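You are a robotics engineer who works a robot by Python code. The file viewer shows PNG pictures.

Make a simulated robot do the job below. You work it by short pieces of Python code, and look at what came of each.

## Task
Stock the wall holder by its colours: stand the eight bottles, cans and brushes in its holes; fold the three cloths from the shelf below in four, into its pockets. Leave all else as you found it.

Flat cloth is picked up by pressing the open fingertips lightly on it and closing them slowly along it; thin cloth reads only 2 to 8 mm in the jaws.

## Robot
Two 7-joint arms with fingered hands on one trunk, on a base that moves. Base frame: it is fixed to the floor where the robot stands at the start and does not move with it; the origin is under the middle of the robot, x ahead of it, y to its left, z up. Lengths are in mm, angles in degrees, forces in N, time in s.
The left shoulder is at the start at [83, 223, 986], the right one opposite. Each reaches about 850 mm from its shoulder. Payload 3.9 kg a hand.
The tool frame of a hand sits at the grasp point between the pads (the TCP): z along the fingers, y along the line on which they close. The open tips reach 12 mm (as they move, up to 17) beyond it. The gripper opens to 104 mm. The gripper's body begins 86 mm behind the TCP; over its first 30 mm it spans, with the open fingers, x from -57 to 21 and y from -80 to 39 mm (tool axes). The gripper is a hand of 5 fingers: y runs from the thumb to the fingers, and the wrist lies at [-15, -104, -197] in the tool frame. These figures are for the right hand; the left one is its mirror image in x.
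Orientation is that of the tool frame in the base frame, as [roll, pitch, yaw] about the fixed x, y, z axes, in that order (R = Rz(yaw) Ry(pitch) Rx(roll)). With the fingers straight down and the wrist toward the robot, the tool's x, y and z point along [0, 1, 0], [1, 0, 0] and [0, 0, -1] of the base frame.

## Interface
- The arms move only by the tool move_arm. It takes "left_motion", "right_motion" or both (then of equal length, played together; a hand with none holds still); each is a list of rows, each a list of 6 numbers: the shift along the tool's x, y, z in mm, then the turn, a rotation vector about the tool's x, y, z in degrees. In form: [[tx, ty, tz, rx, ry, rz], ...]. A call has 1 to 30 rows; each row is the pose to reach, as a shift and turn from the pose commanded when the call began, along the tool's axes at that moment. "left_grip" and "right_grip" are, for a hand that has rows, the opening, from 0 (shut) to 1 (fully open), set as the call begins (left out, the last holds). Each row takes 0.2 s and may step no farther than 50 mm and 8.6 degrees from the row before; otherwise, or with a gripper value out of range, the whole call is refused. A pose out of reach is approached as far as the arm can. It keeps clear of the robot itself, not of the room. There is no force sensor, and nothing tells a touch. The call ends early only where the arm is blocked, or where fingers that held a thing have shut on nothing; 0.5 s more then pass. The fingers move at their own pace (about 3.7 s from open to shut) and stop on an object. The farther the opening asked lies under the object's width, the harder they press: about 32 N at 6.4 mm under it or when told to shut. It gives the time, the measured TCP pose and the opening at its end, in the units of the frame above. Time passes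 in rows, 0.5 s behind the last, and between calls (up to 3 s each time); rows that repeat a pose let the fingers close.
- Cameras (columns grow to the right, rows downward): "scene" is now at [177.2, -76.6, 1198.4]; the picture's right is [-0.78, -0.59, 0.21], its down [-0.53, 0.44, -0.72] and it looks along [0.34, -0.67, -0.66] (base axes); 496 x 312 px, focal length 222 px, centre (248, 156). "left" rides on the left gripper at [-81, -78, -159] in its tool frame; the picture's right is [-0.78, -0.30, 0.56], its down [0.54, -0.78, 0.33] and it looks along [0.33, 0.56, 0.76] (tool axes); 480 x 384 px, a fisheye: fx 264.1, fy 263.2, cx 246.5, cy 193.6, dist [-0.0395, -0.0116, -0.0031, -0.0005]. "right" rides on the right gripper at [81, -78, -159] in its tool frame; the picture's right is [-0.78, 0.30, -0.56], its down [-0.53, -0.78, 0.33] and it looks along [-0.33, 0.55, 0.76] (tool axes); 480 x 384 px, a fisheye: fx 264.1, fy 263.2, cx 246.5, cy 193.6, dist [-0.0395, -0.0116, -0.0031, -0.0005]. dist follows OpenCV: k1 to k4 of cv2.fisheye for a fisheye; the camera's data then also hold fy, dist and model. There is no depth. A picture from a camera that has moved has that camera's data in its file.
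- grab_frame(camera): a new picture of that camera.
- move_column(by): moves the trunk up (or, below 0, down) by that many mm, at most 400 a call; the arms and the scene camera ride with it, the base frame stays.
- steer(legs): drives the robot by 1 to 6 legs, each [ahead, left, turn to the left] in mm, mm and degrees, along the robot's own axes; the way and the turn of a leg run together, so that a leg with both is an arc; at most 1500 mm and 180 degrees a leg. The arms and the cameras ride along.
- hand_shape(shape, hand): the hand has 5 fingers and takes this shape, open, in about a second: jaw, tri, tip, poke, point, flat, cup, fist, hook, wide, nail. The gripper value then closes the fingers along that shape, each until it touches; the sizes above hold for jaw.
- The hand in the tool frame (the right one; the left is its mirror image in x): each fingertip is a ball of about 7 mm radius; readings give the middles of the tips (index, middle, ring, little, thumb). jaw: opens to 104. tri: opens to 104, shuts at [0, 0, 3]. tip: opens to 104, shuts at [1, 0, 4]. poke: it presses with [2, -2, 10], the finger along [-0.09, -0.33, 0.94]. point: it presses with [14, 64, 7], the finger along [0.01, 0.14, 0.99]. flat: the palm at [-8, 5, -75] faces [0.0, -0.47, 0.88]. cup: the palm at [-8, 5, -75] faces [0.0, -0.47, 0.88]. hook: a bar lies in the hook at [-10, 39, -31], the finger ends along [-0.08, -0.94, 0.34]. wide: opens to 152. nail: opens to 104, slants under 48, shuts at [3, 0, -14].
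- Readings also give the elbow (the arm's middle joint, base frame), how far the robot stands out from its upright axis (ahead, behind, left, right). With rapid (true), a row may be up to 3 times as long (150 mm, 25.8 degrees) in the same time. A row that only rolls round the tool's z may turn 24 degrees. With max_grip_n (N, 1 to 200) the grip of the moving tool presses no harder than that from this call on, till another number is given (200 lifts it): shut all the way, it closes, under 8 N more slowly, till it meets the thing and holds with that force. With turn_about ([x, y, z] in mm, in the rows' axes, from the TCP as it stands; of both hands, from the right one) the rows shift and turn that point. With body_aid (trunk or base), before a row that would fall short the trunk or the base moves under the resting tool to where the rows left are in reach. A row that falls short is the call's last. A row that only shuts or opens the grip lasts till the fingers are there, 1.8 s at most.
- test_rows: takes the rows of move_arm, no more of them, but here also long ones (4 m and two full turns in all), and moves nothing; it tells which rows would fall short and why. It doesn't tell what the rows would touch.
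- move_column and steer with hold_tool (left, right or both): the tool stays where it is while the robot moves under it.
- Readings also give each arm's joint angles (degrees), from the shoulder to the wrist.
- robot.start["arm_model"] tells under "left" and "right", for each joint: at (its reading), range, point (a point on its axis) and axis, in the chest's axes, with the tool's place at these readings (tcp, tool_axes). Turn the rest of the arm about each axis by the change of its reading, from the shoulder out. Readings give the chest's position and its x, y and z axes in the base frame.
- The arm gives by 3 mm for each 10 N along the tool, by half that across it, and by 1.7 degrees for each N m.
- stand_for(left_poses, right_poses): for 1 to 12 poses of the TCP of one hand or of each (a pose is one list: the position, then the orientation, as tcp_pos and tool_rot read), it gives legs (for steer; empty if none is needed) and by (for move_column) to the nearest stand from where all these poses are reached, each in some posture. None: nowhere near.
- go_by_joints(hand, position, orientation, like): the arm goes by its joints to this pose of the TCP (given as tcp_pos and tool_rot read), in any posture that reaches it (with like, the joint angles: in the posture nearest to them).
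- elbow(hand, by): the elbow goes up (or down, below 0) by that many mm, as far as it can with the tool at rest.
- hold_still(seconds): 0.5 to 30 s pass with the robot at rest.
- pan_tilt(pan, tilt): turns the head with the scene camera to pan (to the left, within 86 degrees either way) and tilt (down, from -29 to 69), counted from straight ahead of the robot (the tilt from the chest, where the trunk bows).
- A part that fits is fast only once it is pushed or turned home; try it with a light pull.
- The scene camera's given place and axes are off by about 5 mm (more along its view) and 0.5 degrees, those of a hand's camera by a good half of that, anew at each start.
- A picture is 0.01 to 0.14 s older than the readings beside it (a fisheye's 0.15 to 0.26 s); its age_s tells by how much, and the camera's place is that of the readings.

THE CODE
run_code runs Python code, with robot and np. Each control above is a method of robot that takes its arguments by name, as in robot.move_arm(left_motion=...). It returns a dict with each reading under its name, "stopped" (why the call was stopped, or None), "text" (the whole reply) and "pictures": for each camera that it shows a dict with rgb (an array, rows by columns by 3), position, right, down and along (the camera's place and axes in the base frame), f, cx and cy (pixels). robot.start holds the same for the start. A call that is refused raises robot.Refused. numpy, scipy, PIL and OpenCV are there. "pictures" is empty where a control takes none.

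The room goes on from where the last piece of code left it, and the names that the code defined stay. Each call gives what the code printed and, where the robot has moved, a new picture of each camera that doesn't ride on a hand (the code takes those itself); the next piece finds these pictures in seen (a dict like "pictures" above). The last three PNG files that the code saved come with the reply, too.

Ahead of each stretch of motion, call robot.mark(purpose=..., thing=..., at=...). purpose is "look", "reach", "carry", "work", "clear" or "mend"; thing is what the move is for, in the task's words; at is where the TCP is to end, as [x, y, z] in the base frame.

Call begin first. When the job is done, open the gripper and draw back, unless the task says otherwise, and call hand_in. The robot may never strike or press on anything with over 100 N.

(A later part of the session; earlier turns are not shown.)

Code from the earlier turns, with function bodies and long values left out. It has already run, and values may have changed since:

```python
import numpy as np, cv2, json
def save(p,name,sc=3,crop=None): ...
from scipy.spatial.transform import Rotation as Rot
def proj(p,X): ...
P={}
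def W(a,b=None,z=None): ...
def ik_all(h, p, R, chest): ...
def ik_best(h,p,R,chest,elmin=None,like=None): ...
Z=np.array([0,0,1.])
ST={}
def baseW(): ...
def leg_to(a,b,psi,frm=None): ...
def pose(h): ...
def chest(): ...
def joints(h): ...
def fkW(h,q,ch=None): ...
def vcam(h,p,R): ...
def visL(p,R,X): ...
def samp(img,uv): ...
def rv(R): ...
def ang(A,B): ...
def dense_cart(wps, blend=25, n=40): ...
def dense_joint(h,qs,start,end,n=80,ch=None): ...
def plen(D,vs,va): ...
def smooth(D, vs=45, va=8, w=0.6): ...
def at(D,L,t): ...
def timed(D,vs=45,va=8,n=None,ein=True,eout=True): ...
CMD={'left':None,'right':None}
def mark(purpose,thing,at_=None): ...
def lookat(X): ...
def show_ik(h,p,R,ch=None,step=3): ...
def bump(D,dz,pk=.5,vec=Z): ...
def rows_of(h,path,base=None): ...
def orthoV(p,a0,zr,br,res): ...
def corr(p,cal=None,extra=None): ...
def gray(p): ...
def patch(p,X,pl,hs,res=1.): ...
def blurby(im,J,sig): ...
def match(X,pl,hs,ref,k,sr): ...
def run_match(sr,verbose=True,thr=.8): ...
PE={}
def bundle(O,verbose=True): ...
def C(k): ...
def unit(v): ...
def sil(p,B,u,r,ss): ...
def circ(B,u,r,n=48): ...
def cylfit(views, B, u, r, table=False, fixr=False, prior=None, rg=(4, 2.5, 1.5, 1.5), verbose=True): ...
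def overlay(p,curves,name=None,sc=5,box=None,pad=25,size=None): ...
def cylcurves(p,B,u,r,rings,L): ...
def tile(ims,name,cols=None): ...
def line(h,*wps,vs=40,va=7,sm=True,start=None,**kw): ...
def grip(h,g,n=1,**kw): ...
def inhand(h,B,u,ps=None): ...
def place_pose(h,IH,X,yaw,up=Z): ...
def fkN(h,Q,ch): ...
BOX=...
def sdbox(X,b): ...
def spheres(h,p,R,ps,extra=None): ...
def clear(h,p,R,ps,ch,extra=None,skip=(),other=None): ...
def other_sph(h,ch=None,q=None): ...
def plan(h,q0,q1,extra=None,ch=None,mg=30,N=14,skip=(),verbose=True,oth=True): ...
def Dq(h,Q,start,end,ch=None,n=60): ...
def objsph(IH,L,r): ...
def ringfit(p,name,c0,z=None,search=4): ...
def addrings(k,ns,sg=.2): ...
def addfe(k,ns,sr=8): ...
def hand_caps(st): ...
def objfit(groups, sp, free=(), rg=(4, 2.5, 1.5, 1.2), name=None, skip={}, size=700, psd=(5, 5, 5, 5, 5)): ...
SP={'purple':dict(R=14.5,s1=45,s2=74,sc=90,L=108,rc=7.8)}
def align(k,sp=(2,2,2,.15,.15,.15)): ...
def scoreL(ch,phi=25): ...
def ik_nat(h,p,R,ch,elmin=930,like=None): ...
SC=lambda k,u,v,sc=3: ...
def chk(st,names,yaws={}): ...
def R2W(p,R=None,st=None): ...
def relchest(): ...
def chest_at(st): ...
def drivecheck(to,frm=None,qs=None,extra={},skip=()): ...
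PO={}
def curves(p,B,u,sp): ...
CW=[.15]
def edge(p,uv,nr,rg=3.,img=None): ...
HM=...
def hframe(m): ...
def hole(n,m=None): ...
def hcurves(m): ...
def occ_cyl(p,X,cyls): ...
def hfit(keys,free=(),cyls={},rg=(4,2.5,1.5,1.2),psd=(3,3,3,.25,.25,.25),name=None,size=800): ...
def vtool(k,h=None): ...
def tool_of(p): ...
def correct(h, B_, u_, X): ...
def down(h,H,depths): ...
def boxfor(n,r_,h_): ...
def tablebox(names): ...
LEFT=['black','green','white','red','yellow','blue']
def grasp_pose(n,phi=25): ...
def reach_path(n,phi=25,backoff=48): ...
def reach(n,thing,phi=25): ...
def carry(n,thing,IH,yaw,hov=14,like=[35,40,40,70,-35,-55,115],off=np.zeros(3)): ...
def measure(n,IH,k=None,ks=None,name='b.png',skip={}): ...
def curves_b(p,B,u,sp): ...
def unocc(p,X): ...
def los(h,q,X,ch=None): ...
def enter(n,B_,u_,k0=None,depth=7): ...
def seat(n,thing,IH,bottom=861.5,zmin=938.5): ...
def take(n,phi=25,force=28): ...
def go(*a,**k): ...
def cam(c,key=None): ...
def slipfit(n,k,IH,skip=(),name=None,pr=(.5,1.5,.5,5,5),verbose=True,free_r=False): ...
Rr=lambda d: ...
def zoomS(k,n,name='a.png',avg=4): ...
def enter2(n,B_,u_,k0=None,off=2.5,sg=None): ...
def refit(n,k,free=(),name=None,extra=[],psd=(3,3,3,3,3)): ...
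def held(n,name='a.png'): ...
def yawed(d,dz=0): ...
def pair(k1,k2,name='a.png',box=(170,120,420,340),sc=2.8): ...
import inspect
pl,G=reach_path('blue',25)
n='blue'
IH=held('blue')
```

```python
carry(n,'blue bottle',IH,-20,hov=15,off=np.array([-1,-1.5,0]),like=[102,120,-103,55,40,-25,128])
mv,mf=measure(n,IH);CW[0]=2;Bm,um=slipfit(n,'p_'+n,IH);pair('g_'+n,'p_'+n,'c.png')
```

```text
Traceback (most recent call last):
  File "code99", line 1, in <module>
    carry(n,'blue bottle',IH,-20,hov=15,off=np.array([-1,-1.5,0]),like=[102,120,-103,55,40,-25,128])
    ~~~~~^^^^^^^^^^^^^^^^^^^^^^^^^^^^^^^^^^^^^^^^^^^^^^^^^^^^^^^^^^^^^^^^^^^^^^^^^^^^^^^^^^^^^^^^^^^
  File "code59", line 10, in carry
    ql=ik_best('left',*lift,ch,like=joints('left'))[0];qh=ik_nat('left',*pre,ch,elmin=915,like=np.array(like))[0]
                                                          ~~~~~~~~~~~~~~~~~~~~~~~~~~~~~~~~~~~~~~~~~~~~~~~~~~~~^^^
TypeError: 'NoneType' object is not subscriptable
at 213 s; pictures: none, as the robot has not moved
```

```python
H1=place_pose('left',IH,hole(n)+[-1,-1.5,15],-20);pre=(H1[0]+[-12,0,22],H1[1])
print(ik_best('left',*pre,chest(),like=np.array([102,120,-103,55,40,-25,128])))
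```

```text
(array([102.6, 122.9, -97.6,  62.3,  36.6, -28.5, 129.4]), array([ 584.5,  107.4, 1104.5]), np.float64(24.09490579862097))
at 213 s; pictures: none, as the robot has not moved
```

```python
src=inspect.getsource(carry).replace("qh=ik_nat('left',*pre,ch,elmin=915,like=np.array(like))[0]","qh=ik_best('left',*pre,ch,elmin=915,like=np.array(like))[0]")
exec(src)
carry(n,'blue bottle',IH,-20,hov=15,off=np.array([-1,-1.5,0]),like=[102,120,-103,55,40,-25,128])
mv,mf=measure(n,IH);CW[0]=2;Bm,um=slipfit(n,'p_'+n,IH);pair('g_'+n,'p_'+n,'c.png')
```

```text
cost 40
   [ 624. -607.  882.] [ 113.   45. -126.  114.   43.  -56.   55.] 55
   [ 760. -482.  960.] [ 112.   84. -111.  126.   37.  -62.   59.] 42
   [ 878. -317. 1011.] [108. 112. -98. 125.  34. -60.  69.] 59
   [ 966. -124. 1036.] [103. 129. -91. 113.  33. -52.  84.] 69
   [1024.   59. 1045.] [100. 134. -89.  92.  34. -42. 104.] 53
   [1096.  146. 1016.] [103. 123. -98.  62.  37. -28. 129.] 23
25 every row is in reach
left at [1111.5  145.2  995.7] err [ 3.1 -1.5 -0.6] 0.2 w 30.4 q [152.4 123.1 -94.1  56.5  23.8 -39.   88.4] t 218.8
elbow [616.7  39.3 992. ] [[-9.7, 20.9, 4.0], [9.5, 22.0, 4.6], [2.1, -33.6, 2.5]]
p_blue shift [ 2.1  1.7 -1.3] rot [ -2. -10.   0.] n 54
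as gripped: off [ 3.6  0.1 13.4] tilt [  0.2  -0.2 100. ]
B [1115.7  142.   917.8] u [-4.  -1.8 99.9] sd [0.3 0.1 0.1 0.7 0.2]
{'R': 23.8, 's1': 66.4, 's2': 107.3, 'sc': 134.0, 'L': 157.0, 'rc': 12.9}
fit: off [ 6.1  0.7 13.1] tilt [-4.  -1.8 99.9]
ps_blue shift [-0.  -0.8 -1.6] rot [ 6.  7. -1.] n 263
slip n,y,u,pitch,yaw [ 0.1 -0.4 -0.2 -4.7 -4. ] sd [0.3 0.2 0.2 0.7 0.5] off [ 8.   1.4 13.4] tilt [-5.5 -2.4 99.8] {1: (4, -0.73), 2: (9, -0.34), 3: (12, 0.13), 4: (10, 0.01), 5: (10, 0.14), 6: (2, 0.44), 7: (24, 0.08), 9: (24, 0.03)}
at 219 s; pictures: scene, b.png, c.png
```

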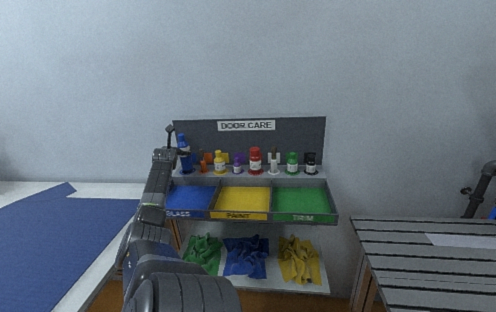

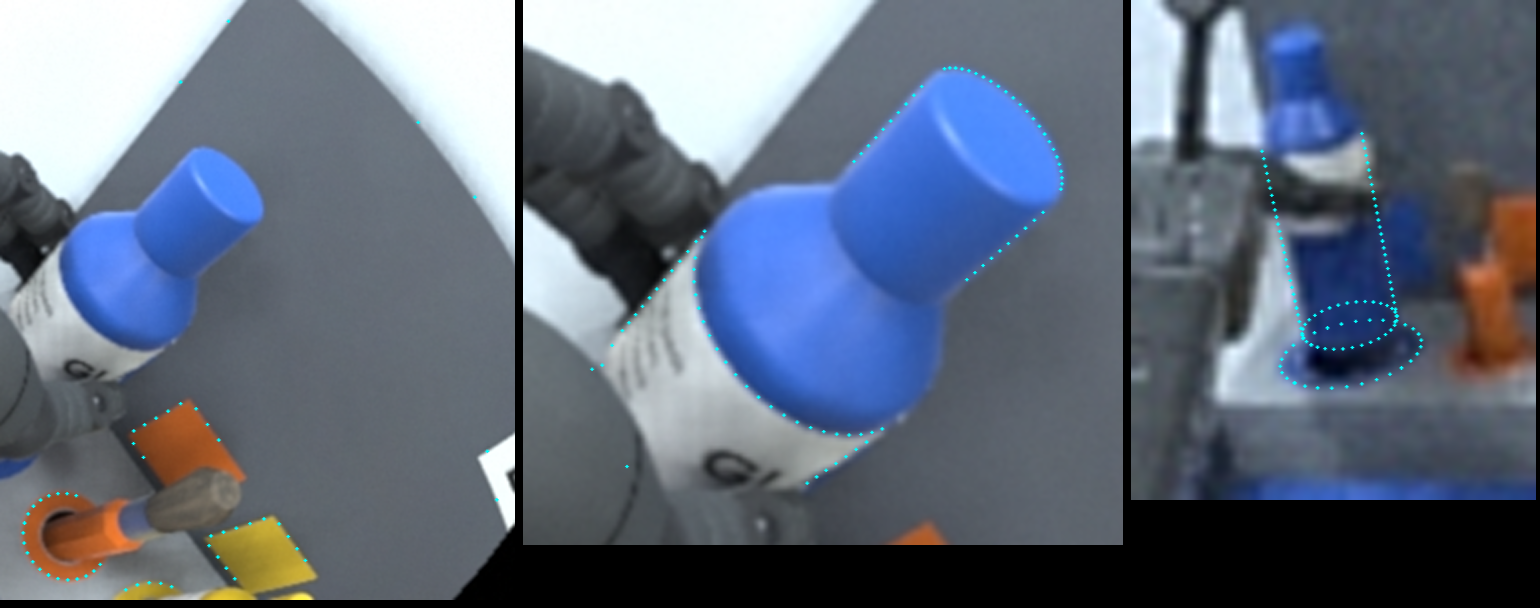

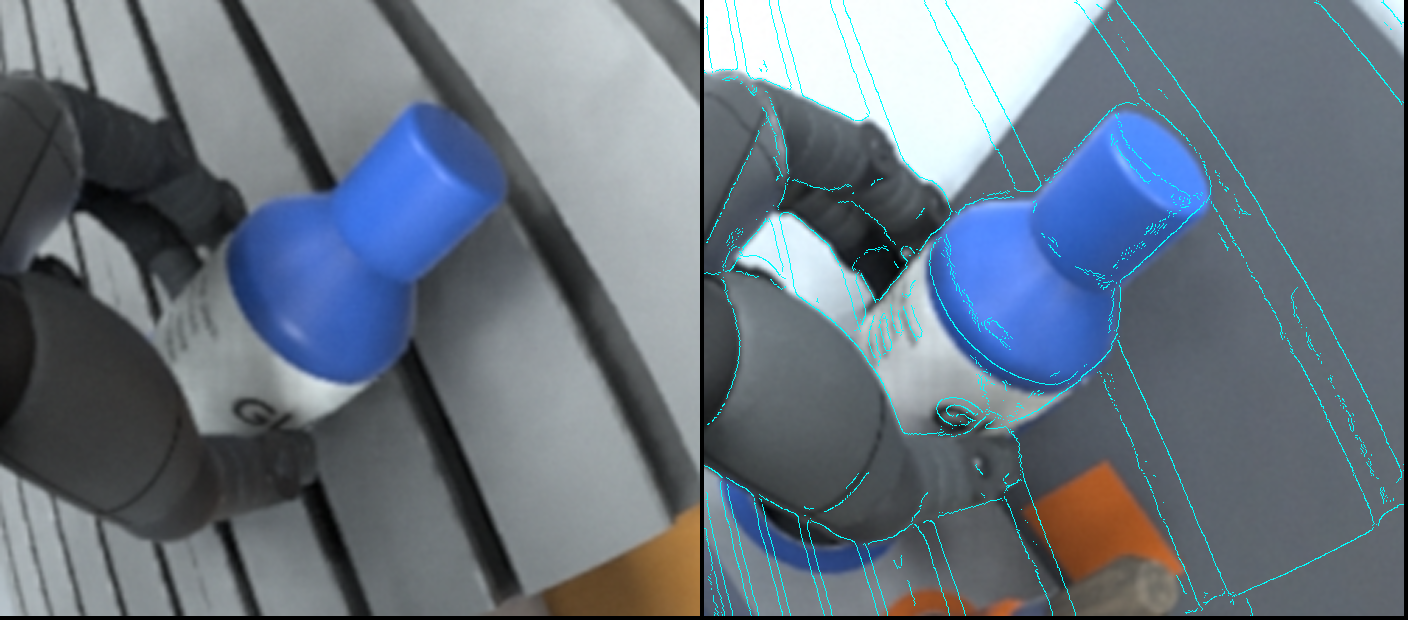

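```python
CW[0]=1.
o,_=objfit([(['p_'+n,'ps_'+n],Bm,um,False)],SP[n],psd=(2,2,1.5,3,3),name='a.png',size=700);print(o[0][0]-hole(n),o[0][1]*100)
for i in range(6): cam('scene','ps%d_'%i+n)
av=np.mean([P['ps%d_'%i+n]['rgb'].astype(float) for i in range(6)],0);P['ps_'+n]=dict(P['ps_'+n]);P['ps_'+n]['rgb']=av.astype(np.uint8)
p=C('ps_'+n);overlay(p,cylcurves(p,*o[0],SP[n]['R'],[(0,0)],SP[n]['s2'])+[circ(hole(n),Z,HM['r'+n],30),circ(hole(n),Z,SP[n]['R']+1.5,30)],'b.png',size=900,pad=8)
uv=proj(p,W(hole(n)));print(uv);save(p,'c.png',16,(int(uv[0])-22,int(uv[1])-45,int(uv[0])+26,int(uv[1])+12))
```

```text
B [1117.2  142.5  918. ] u [-5.2 -2.2 99.8] sd [0.2 0.1 0.1 0.6 0.2]
{'R': 23.8, 's1': 66.4, 's2': 107.3, 'sc': 134.0, 'L': 157.0, 'rc': 12.9}
[ 7.6  1.1 13.3] [-5.2 -2.2 99.8]
[187.1 170.5]
at 219 s; pictures: a.png, b.png, c.png
```

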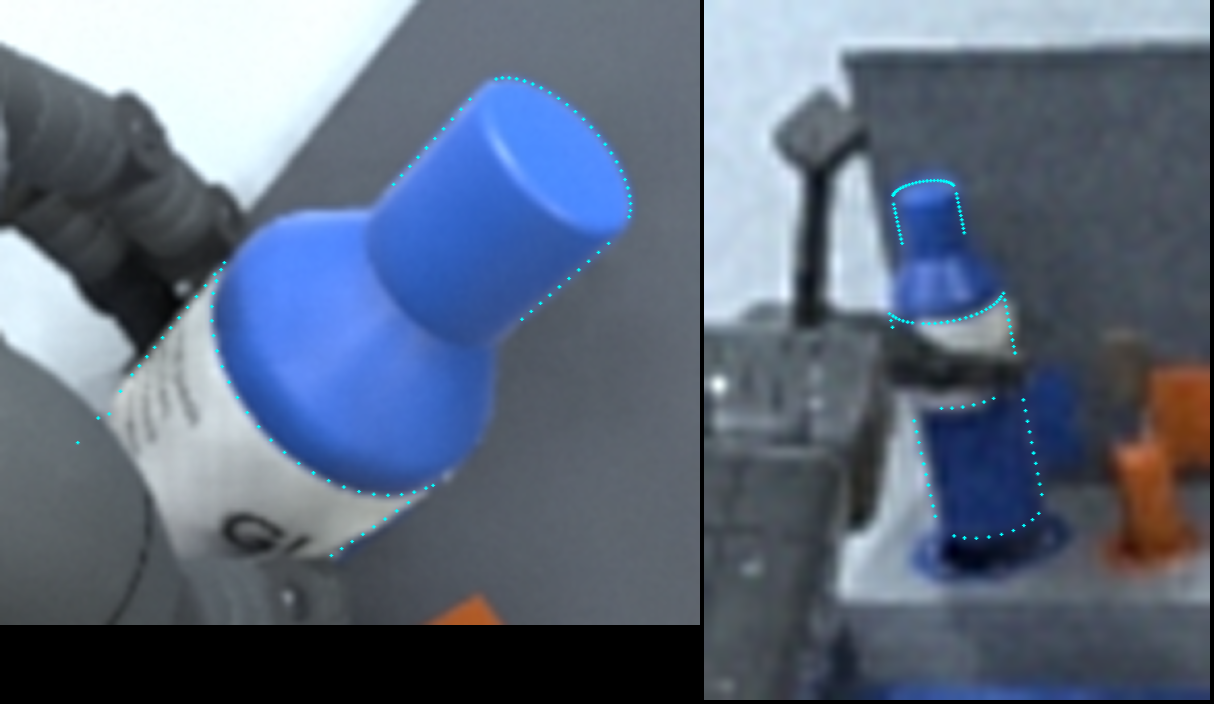

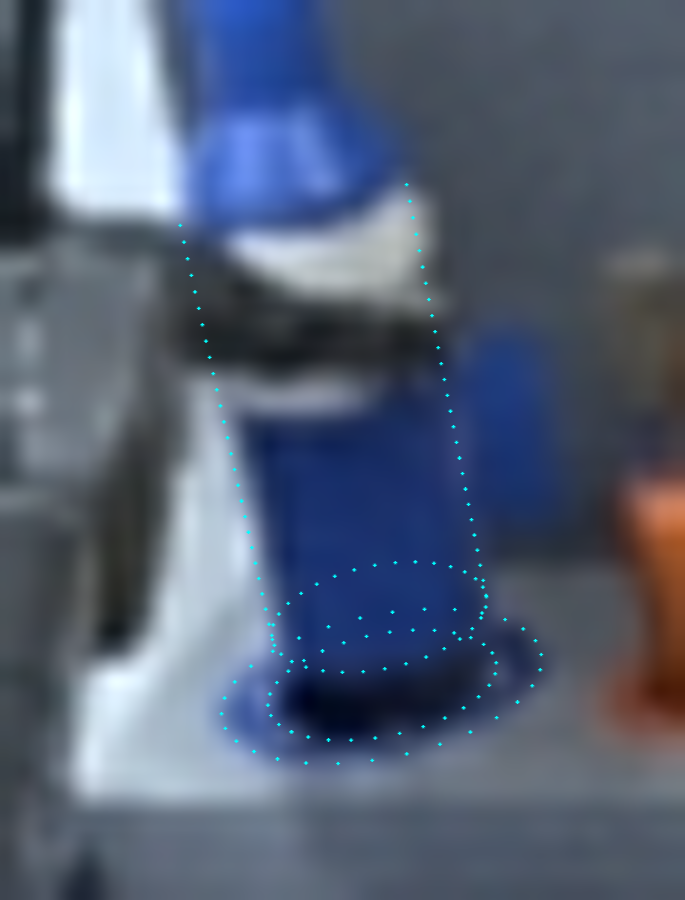

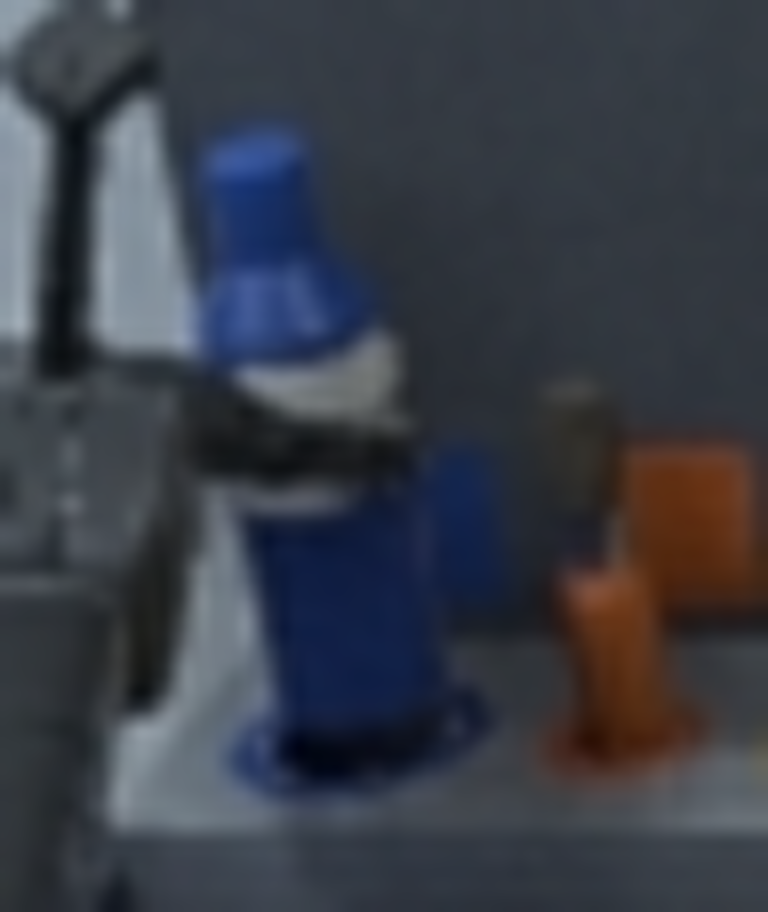

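```python
Bt=hole(n)+[6.4,.3,13.3];ut=unit([-4.6,-2.0,100])
IH=inhand('left',Bt,ut,vtool('p_'+n))
mark('carry','blue bottle',pose('left')[0]-[3,-1,55])
Be,ue=enter2(n,Bt,ut,off=2.5)
```

```text
left at [1108.2  146.6  980.7] err [-0.2 -1.   4.2] 0.2 w 31.2 q [152.1 123.1 -94.6  55.2  25.5 -40.2  87.7] t 220.9
[[-7.5, 22.5, 4.1], [7.7, 22.1, 2.6], [-1.9, -33.2, 3.2]]
e_blue shift [1.1 1.  0.4] rot [-31. -16. -46.] n 53
slip n,y,u,pitch,yaw [0.4 0.9 1.  2.  4.9] sd [0.3 0.3 0.2 0.7 0.6] off [-3.4 -4.3  1. ] tilt [ 3.1  4.7 99.8] {1: (2, 0.51), 2: (7, -0.44), 3: (12, 0.15), 4: (10, -0.14), 5: (10, 0.19), 6: (3, 0.67), 7: (24, 0.08), 9: (24, 0.04)}
at 221 s; pictures: scene, a.png
```

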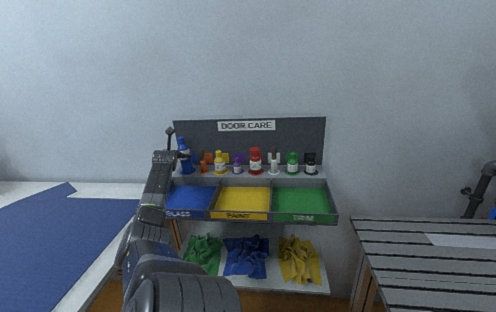

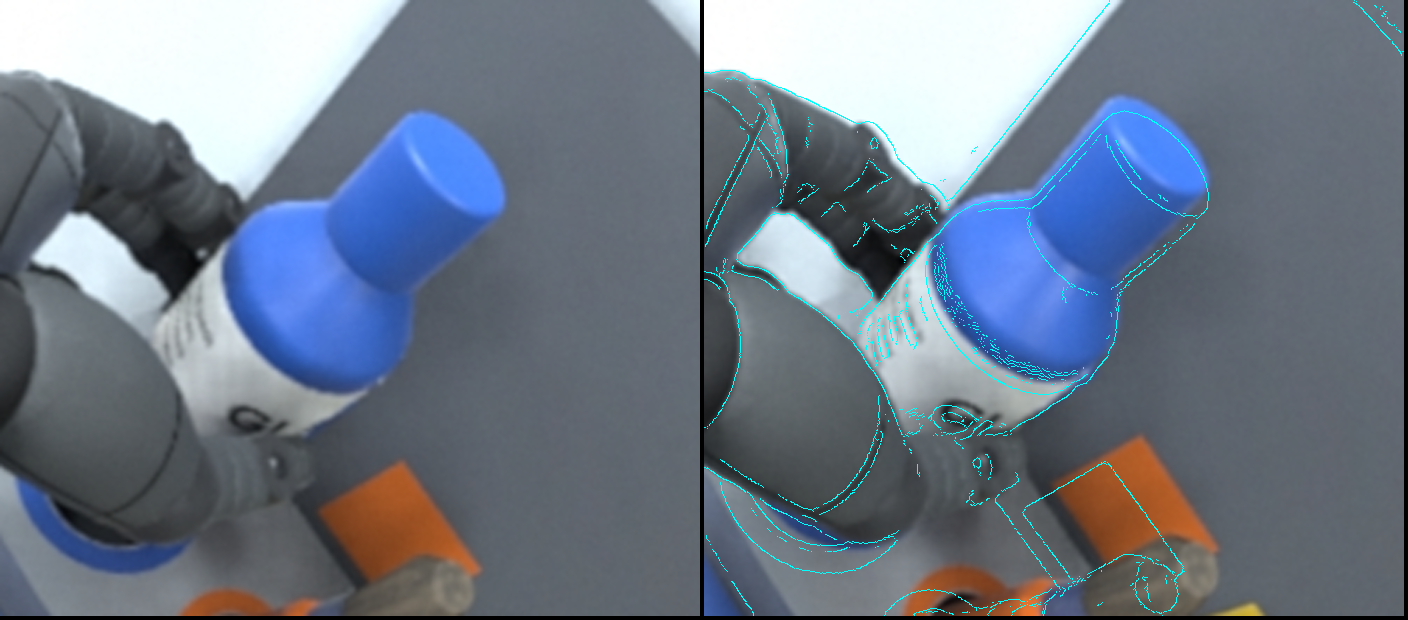

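```python
ks='es_'+n;cam('scene',ks);P[ks]['rgb']=np.mean([cam('scene','tmp')['rgb'] for _ in range(8)],0).round().astype(np.uint8);PE[ks]=PE['ps_'+n].copy()
CW[0]=1.
o,_=objfit([(['e_'+n,ks],Be,ue,False)],SP[n],psd=(2,2,1.5,3,3),name='a.png',size=700);print(o[0][0]-hole(n),o[0][1]*100)
p=C(ks);overlay(p,cylcurves(p,*o[0],SP[n]['R'],[(0,0)],SP[n]['s2'])+[circ(hole(n),Z,HM['r'+n],30),circ(hole(n),Z,SP[n]['R']+1.5,30)],'b.png',size=900,pad=8)
uv=proj(p,W(hole(n)));print(uv);save(p,'c.png',16,(int(uv[0])-22,int(uv[1])-45,int(uv[0])+26,int(uv[1])+12));print(HM)
```

```text
B [1108.9  138.1  905.6] u [ 1.   3.9 99.9] sd [0.2 0.1 0.1 0.6 0.2]
{'R': 23.8, 's1': 66.4, 's2': 107.3, 'sc': 134.0, 'L': 157.0, 'rc': 12.9}
[-0.7 -3.2  0.9] [ 1.   3.9 99.9]
[187.2 170.5]
{'ca': np.float64(1108.3542849405937), 'cb': np.float64(-124.18981433919159), 'th': np.float64(-0.25557477221526714), 'pitch': np.float64(75.86839325450953), 'da': np.float64(60.57469686833152), 'zs': np.float64(939.1065657356773), 'hs': np.float64(25.312231574074346), 'zt': np.float64(1118.7691907960664), 'wb': np.float64(318.3276645822877), 'lw': np.float64(119.98187927870089), 'lz': np.float64(1089.078245631525), 'lh': np.float64(20.406384941764998), 'df': 46, 'rblue': np.float64(35.45376503404859), 'hblue': np.float64(24.689880131455293), 'rorange': np.float64(23.06734297828037), 'horange': np.float64(12.483869603148912), 'ryellow': np.float64(33.8392473989466), 'hyellow': np.float64(23.53652528254039), 'rpurple': np.float64(26.192338311328953), 'hpurple': np.float64(15.7), 'rred': np.float64(33.562352744961785), 'hred': np.float64(22.552391707935566), 'rwhite': np.float64(26.031155574254278), 'hwhite': np.float64(14.423778569968787), 'rgreen': np.float64(31.26944352904669), 'hgreen': np.float64(20.496026996725707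), 'rblack': np.float64(28.516030260853864), 'hblack': np.float64(17.9)}
at 221 s; pictures: a.png, b.png, c.png
```

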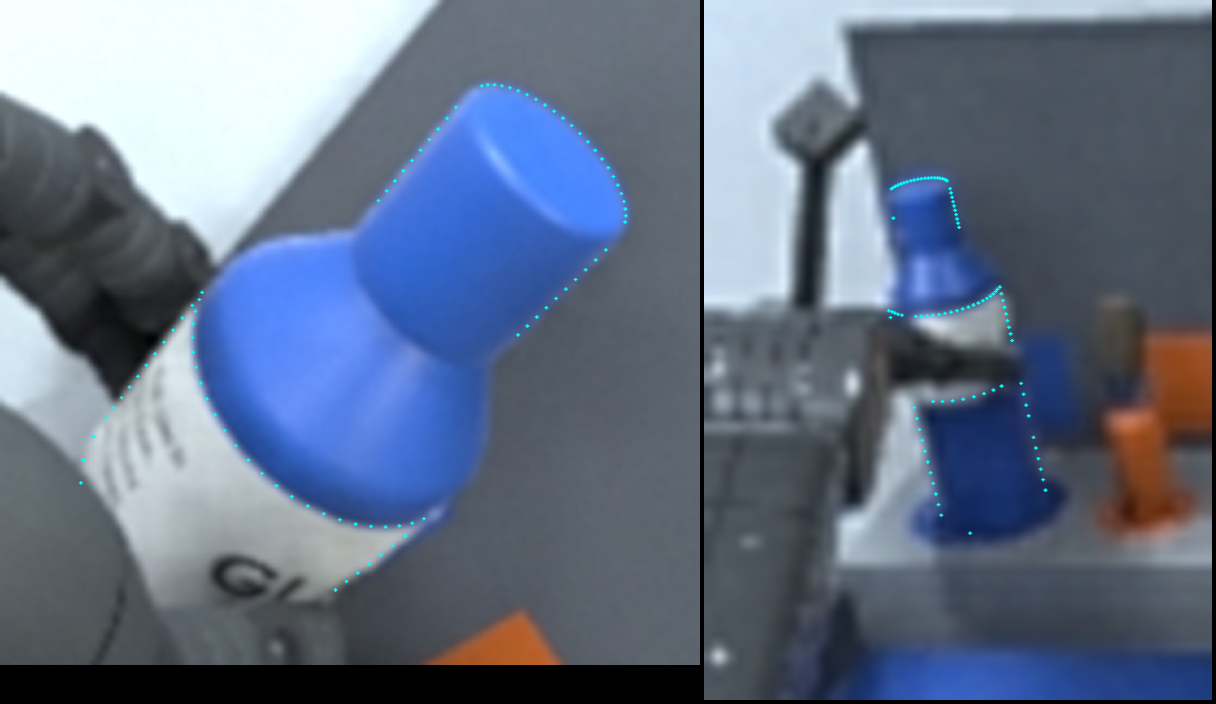

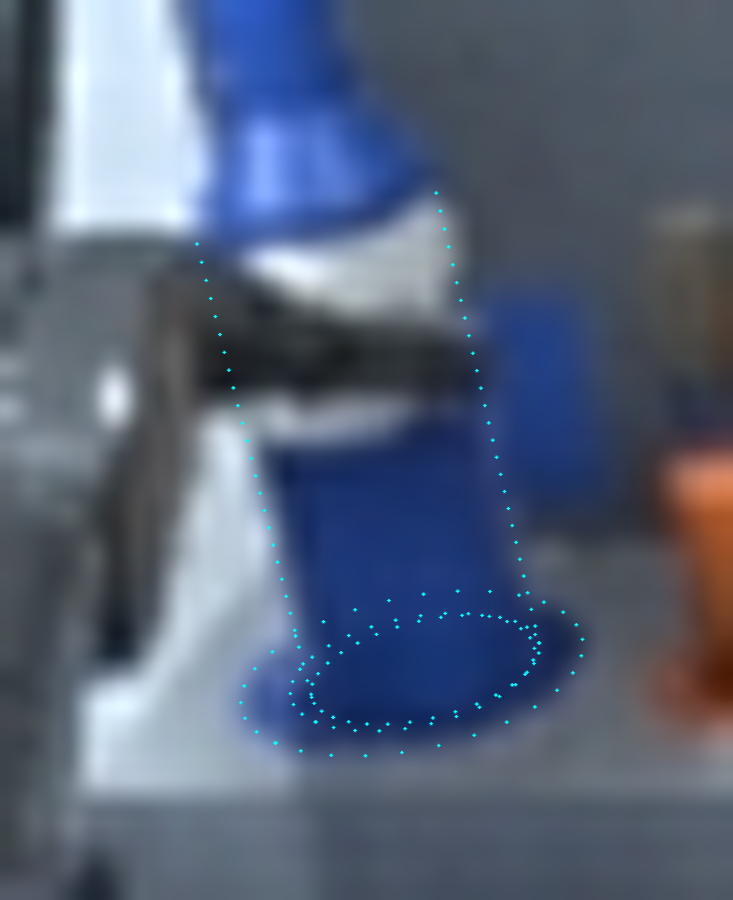

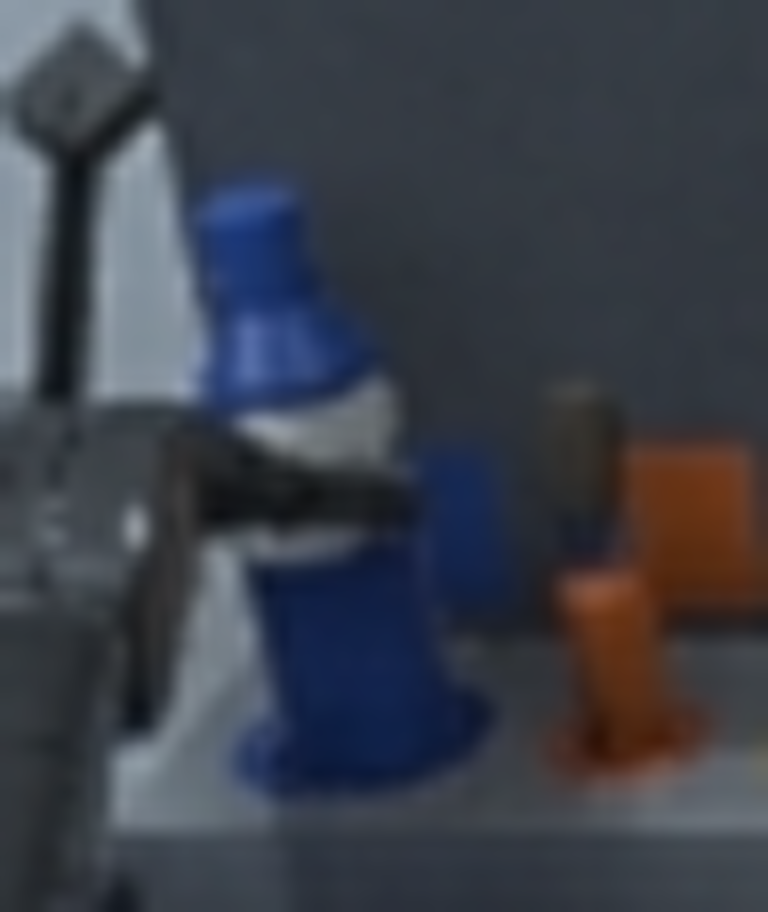

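```python
import linecache
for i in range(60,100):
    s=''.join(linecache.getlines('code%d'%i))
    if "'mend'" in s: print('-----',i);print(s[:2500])
print(CMD['left'][0],pose('left')[0])
```

```text
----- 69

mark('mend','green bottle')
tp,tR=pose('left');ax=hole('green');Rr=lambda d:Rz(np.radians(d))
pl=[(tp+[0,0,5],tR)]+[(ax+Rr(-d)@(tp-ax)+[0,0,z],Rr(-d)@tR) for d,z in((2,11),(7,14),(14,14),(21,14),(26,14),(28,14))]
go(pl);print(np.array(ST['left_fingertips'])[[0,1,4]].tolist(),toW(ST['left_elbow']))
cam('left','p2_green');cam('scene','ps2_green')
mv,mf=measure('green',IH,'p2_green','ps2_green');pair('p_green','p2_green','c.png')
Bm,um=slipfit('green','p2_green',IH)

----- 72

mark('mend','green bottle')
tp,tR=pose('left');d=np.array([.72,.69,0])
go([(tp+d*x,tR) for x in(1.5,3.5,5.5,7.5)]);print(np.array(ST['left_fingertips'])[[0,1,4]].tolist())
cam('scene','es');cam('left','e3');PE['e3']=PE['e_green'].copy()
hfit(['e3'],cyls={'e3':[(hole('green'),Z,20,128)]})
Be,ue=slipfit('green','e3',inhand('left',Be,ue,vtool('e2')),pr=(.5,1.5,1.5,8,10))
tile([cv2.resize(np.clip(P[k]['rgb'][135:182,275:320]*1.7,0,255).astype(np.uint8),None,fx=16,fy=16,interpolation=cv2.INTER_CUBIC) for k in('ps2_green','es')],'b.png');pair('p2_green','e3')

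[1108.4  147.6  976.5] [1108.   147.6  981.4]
at 221 s; pictures: none, as the robot has not moved
```

```python
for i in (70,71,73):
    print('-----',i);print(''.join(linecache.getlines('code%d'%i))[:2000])
cam('left','e2_'+n);PE['e2_'+n]=PE['e_'+n].copy();hfit(['e2_'+n],cyls={'e2_'+n:[(hole(n),Z,24,157)]},name='b.png');pair('e_'+n,'e2_'+n)
CW[0]=2;Be2,ue2=slipfit(n,'e2_'+n,inhand('left',Be,ue,vtool('e_'+n)),pr=(.5,1.5,1.5,8,10));print(pose('left')[0],vtool('e2_'+n)[0],np.array(ST['left_fingertips'])[[0,1,4]].tolist())
```

```text
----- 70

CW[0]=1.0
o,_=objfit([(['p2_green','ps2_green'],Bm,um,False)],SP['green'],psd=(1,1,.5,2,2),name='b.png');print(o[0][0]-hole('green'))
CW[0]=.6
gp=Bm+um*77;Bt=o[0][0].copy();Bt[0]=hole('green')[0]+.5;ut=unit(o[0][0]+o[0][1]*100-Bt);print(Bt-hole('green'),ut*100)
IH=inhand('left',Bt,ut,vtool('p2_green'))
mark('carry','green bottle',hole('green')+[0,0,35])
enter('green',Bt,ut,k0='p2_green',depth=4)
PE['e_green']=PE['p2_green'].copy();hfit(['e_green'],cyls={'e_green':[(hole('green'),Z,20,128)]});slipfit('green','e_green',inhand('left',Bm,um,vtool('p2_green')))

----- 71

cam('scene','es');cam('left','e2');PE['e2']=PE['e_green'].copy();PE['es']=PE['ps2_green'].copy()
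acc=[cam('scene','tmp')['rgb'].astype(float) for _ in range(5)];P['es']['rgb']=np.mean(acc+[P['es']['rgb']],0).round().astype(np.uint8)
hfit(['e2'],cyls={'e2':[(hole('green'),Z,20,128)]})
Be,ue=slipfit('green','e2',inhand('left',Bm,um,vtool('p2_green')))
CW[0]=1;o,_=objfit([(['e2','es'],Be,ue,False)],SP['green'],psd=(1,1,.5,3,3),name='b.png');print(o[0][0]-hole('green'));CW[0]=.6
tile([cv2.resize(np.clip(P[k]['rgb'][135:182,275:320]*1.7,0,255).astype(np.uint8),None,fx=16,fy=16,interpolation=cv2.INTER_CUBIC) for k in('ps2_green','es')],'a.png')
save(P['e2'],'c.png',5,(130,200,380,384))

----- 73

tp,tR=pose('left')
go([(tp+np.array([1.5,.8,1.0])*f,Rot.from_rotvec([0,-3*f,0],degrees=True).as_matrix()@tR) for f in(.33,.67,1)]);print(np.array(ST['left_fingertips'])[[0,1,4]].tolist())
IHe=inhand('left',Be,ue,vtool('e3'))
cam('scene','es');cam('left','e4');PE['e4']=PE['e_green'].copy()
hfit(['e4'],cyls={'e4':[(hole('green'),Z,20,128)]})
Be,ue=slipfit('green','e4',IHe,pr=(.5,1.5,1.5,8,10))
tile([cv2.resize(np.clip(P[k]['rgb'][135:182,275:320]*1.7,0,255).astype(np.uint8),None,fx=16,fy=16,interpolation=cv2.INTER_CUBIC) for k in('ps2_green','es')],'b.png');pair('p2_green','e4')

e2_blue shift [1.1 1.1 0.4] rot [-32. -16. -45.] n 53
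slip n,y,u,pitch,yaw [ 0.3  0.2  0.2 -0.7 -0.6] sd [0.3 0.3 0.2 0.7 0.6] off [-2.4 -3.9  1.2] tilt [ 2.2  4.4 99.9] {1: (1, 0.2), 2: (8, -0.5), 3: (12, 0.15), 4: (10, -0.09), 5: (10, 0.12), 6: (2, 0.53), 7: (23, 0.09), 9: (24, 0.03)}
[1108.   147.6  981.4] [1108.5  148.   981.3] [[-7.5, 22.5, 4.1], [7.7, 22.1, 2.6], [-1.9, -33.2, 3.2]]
at 221 s; pictures: b.png, a.png
```

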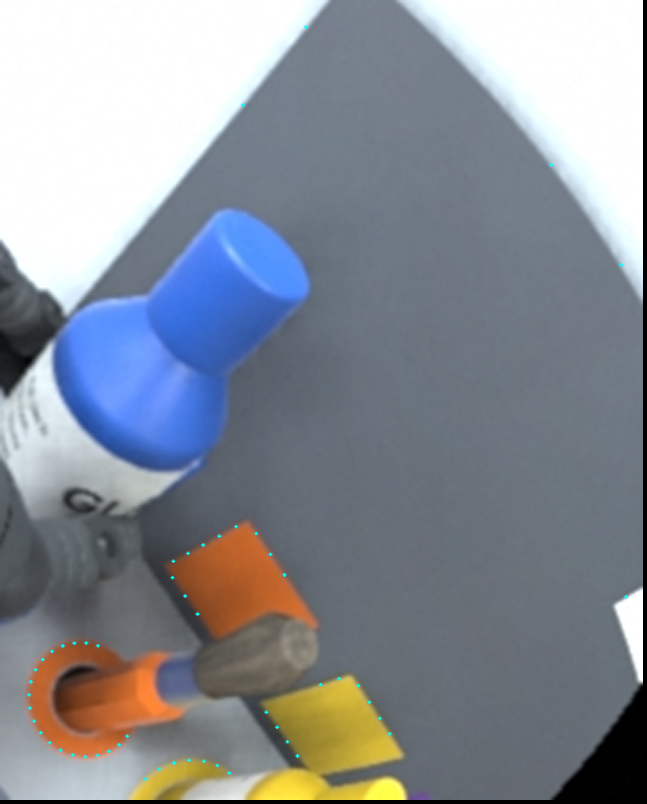

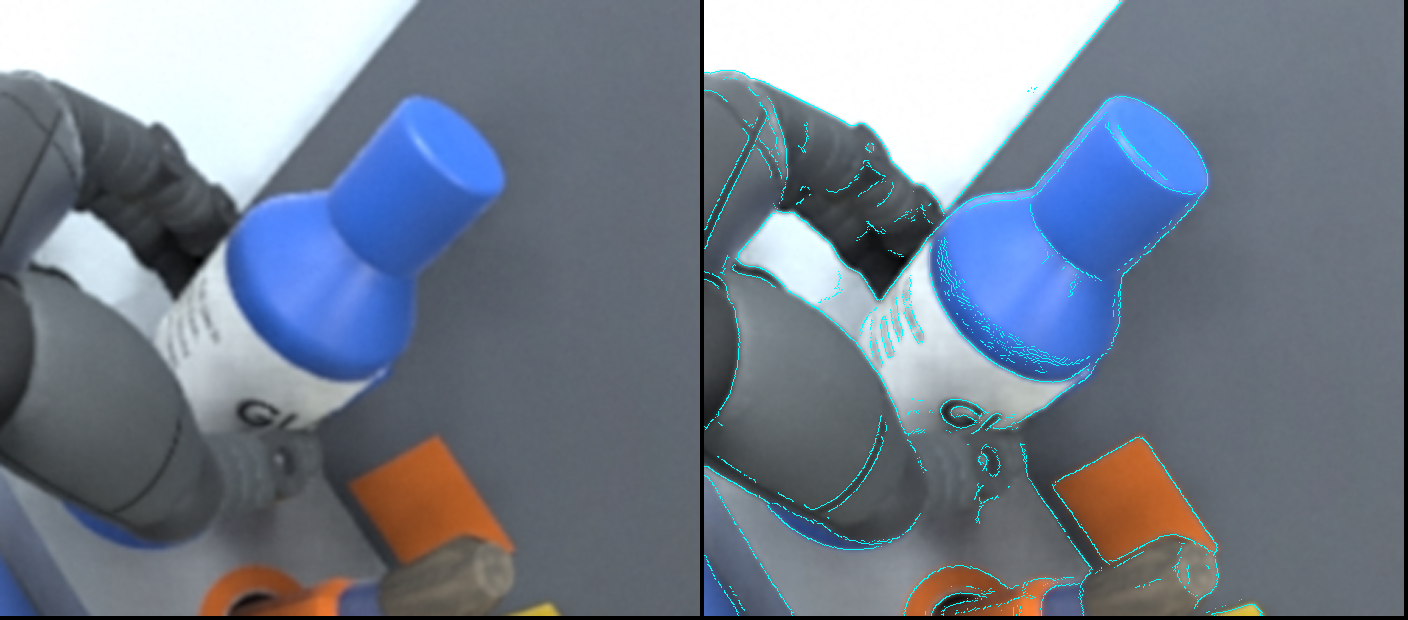

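```python
mark('mend','blue bottle')
tp,tR=pose('left');d=unit([.5,.87,0]);axr=np.cross(d,Z)
go([(tp+np.array([.8,.3,4.0])*f,Rot.from_rotvec(axr*np.radians(1.0)*f).as_matrix()@tR) for f in(.25,.5,.75,1)]);print(np.array(ST['left_fingertips'])[[0,1,4]].tolist())
def chk(k,k0,B_,u_):
    cam('left',k);PE[k]=PE[k0].copy();hfit([k],cyls={k:[(hole(n),Z,24,157)]});pair('p_'+n,k)
    CW[0]=2;B2,u2=slipfit(n,k,inhand('left',B_,u_,vtool(k0)),pr=(.5,1.5,1.5,8,10))
    ks='s'+k;cam('scene',ks);P[ks]['rgb']=np.mean([cam('scene','tmp')['rgb'] for _ in range(6)],0).round().astype(np.uint8);PE[ks]=PE['ps_'+n].copy()
    CW[0]=1.;o,_=objfit([([k,ks],B2,u2,False)],SP[n],psd=(2,2,1.5,3,3));print(o[0][0]-hole(n),o[0][1]*100)
    p=C(ks);overlay(p,cylcurves(p,*o[0],SP[n]['R'],[(0,0)],SP[n]['s2'])+[circ(hole(n),Z,HM['r'+n],30)],'b.png',size=700,pad=8);return B2,u2
Be3,ue3=chk('e3_'+n,'e2_'+n,Be2,ue2)
```

```text
left at [1108.9  146.   981.3] err [ 0.2 -1.9 -4.1] 0.9 w 30.7 q [152.1 123.  -94.6  55.2  25.3 -40.1  87.7] t 222.1
[[-7.5, 22.5, 4.1], [8.1, 22.8, 4.1], [-0.4, -32.8, 2.8]]
e3_blue shift [ 0.7 -0.5 -0.2] rot [ 8. -6.  4.] n 55
slip n,y,u,pitch,yaw [ 0.1  0.1 -0.4  0.1 -0.2] sd [0.3 0.3 0.2 0.7 0.6] off [-1.2 -3.7  1.1] tilt [ 2.   2.5 99.9] {1: (2, -0.21), 2: (6, -0.52), 3: (12, 0.25), 4: (10, -0.08), 5: (10, 0.12), 6: (1, 0.46), 7: (24, 0.11), 9: (24, 0.02)}
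B [1109.8  138.3  905.8] u [  0.8   2.1 100. ] sd [0.2 0.1 0.1 0.6 0.3]
{'R': 23.8, 's1': 66.4, 's2': 107.3, 'sc': 134.0, 'L': 157.0, 'rc': 12.9}
[ 0.2 -3.   1.1] [  0.8   2.1 100. ]
at 222 s; pictures: scene, a.png, b.png
```

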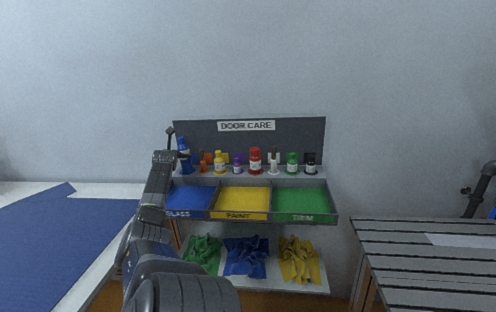

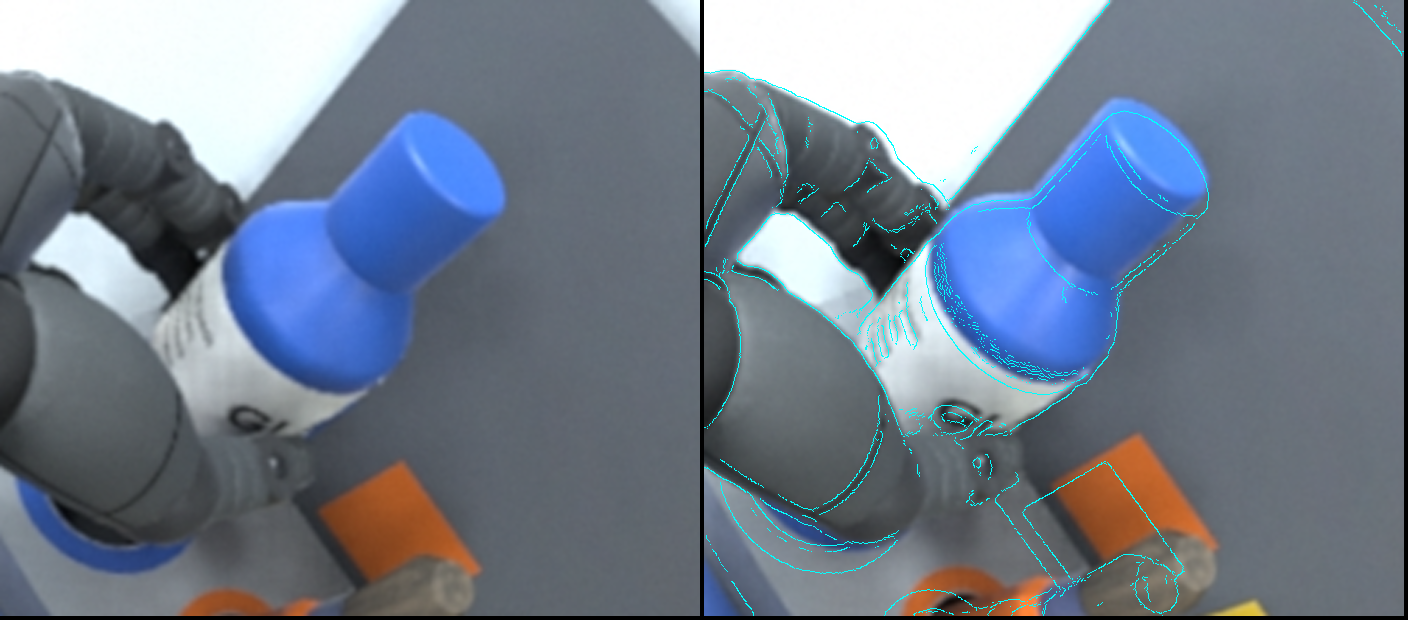

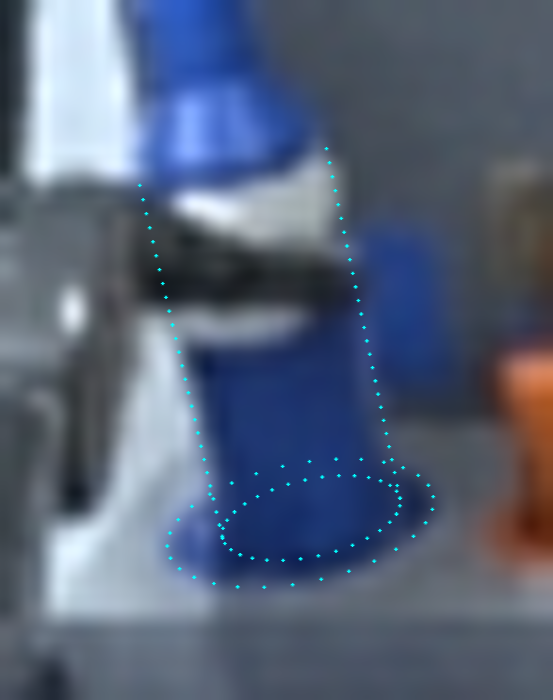

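```python
tp,tR=pose('left')
go([(tp+np.array(d),tR) for d in([.2,1.2,.8],[.5,2.6,1.0],[.7,3.8,.6],[.8,4.6,0],[.8,4.6,-1],[.7,4.0,-2.2],[.6,3.5,-3.5])]);print(np.array(ST['left_fingertips'])[[0,1,4]].tolist())
Be4,ue4=chk('e4_'+n,'e3_'+n,Be3,ue3)
```

```text
left at [1110.   150.   976.6] err [ 0.6 -0.4 -1.9] 0.2 w 30.2 q [152.1 123.  -94.8  54.1  25.5 -38.8  87.2] t 223.8
[[-7.7, 22.2, 3.5], [9.9, 23.0, 4.2], [2.1, -32.9, 3.1]]
e4_blue shift [1.8 0.9 0.9] rot [-17.  -4. -11.] n 49
slip n,y,u,pitch,yaw [-0.5  0.1 -1.9 -5.2 -3.7] sd [0.3 0.3 0.2 0.8 0.6] off [ 5.2  2.8 -4.8] tilt [-4.3  0.8 99.9] {1: (3, -0.35), 2: (9, -0.62), 3: (12, 0.47), 4: (10, 0.07), 5: (10, 0.11), 6: (2, -0.3), 7: (23, 0.05), 9: (24, 0.04)}
B [1111.6  143.3  899.6] u [ -1.7   1.5 100. ] sd [0.2 0.1 0.1 0.7 0.2]
{'R': 23.8, 's1': 66.4, 's2': 107.3, 'sc': 134.0, 'L': 157.0, 'rc': 12.9}
[ 2.1  1.9 -5.1] [ -1.7   1.5 100. ]
at 224 s; pictures: scene, a.png, b.png
```

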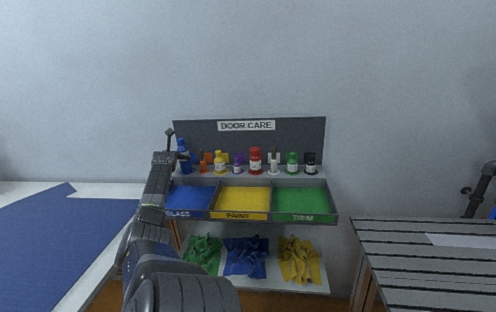

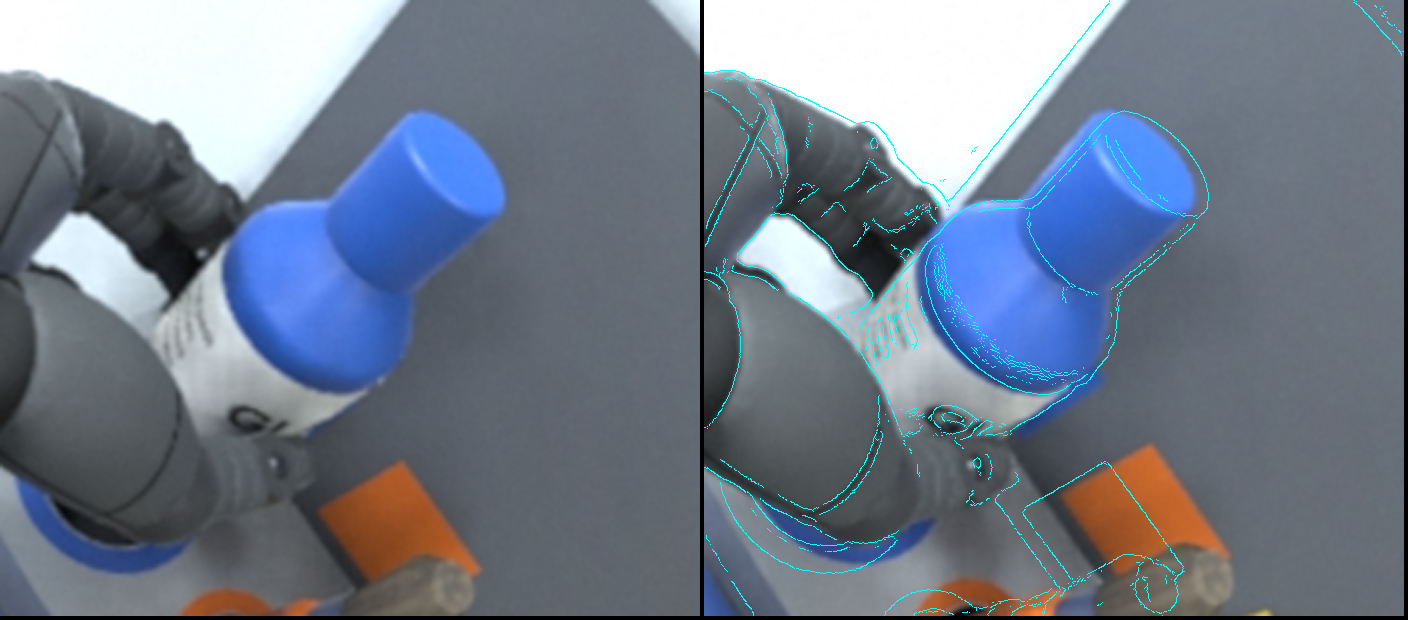

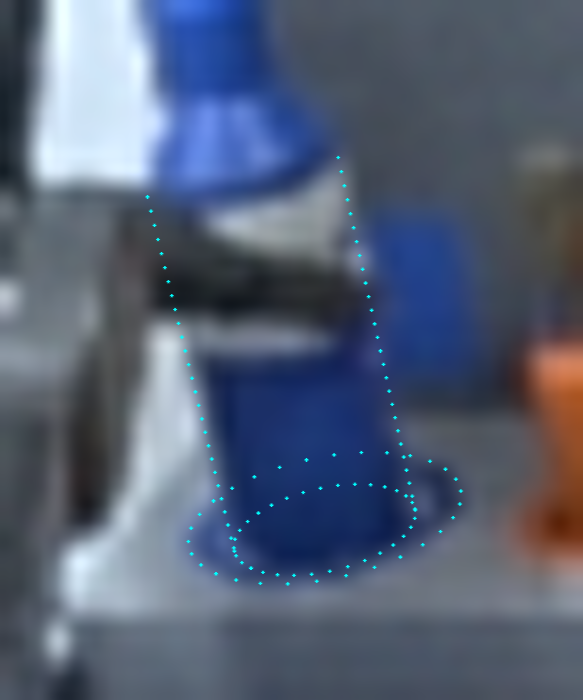

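```python
mark('carry','blue bottle',pose('left')[0]+[-.7,-2,-36])
tp,tR=pose('left')
go(line('left',tp+[-.5,-1.8,-6],tp+[-.7,-2.1,-36],vs=12));cam('left','d_'+n)
mark('clear','blue bottle');grip('left',(2*SP[n]['R']+16)/102);cam('left','o_'+n)
boxfor(n,SP[n]['R'],SP[n]['L']-45);pair('e4_'+n,'d_'+n,'a.png');pair('d_'+n,'o_'+n,'b.png')
```

```text
left at [1109.3  148.2  940.7] err [ 0.1 -0.8 -0.5] 0.2 w 30.2 q [ 151.3  124.8 -100.1   52.3   25.6  -33.4   91.5] t 225.3
left w 66.3 [[-8.8, 38.0, 4.8], [9.1, 39.3, 4.4], [0.0, -40.6, 2.6]] t 227.1
at 227 s; pictures: scene, a.png, b.png
```

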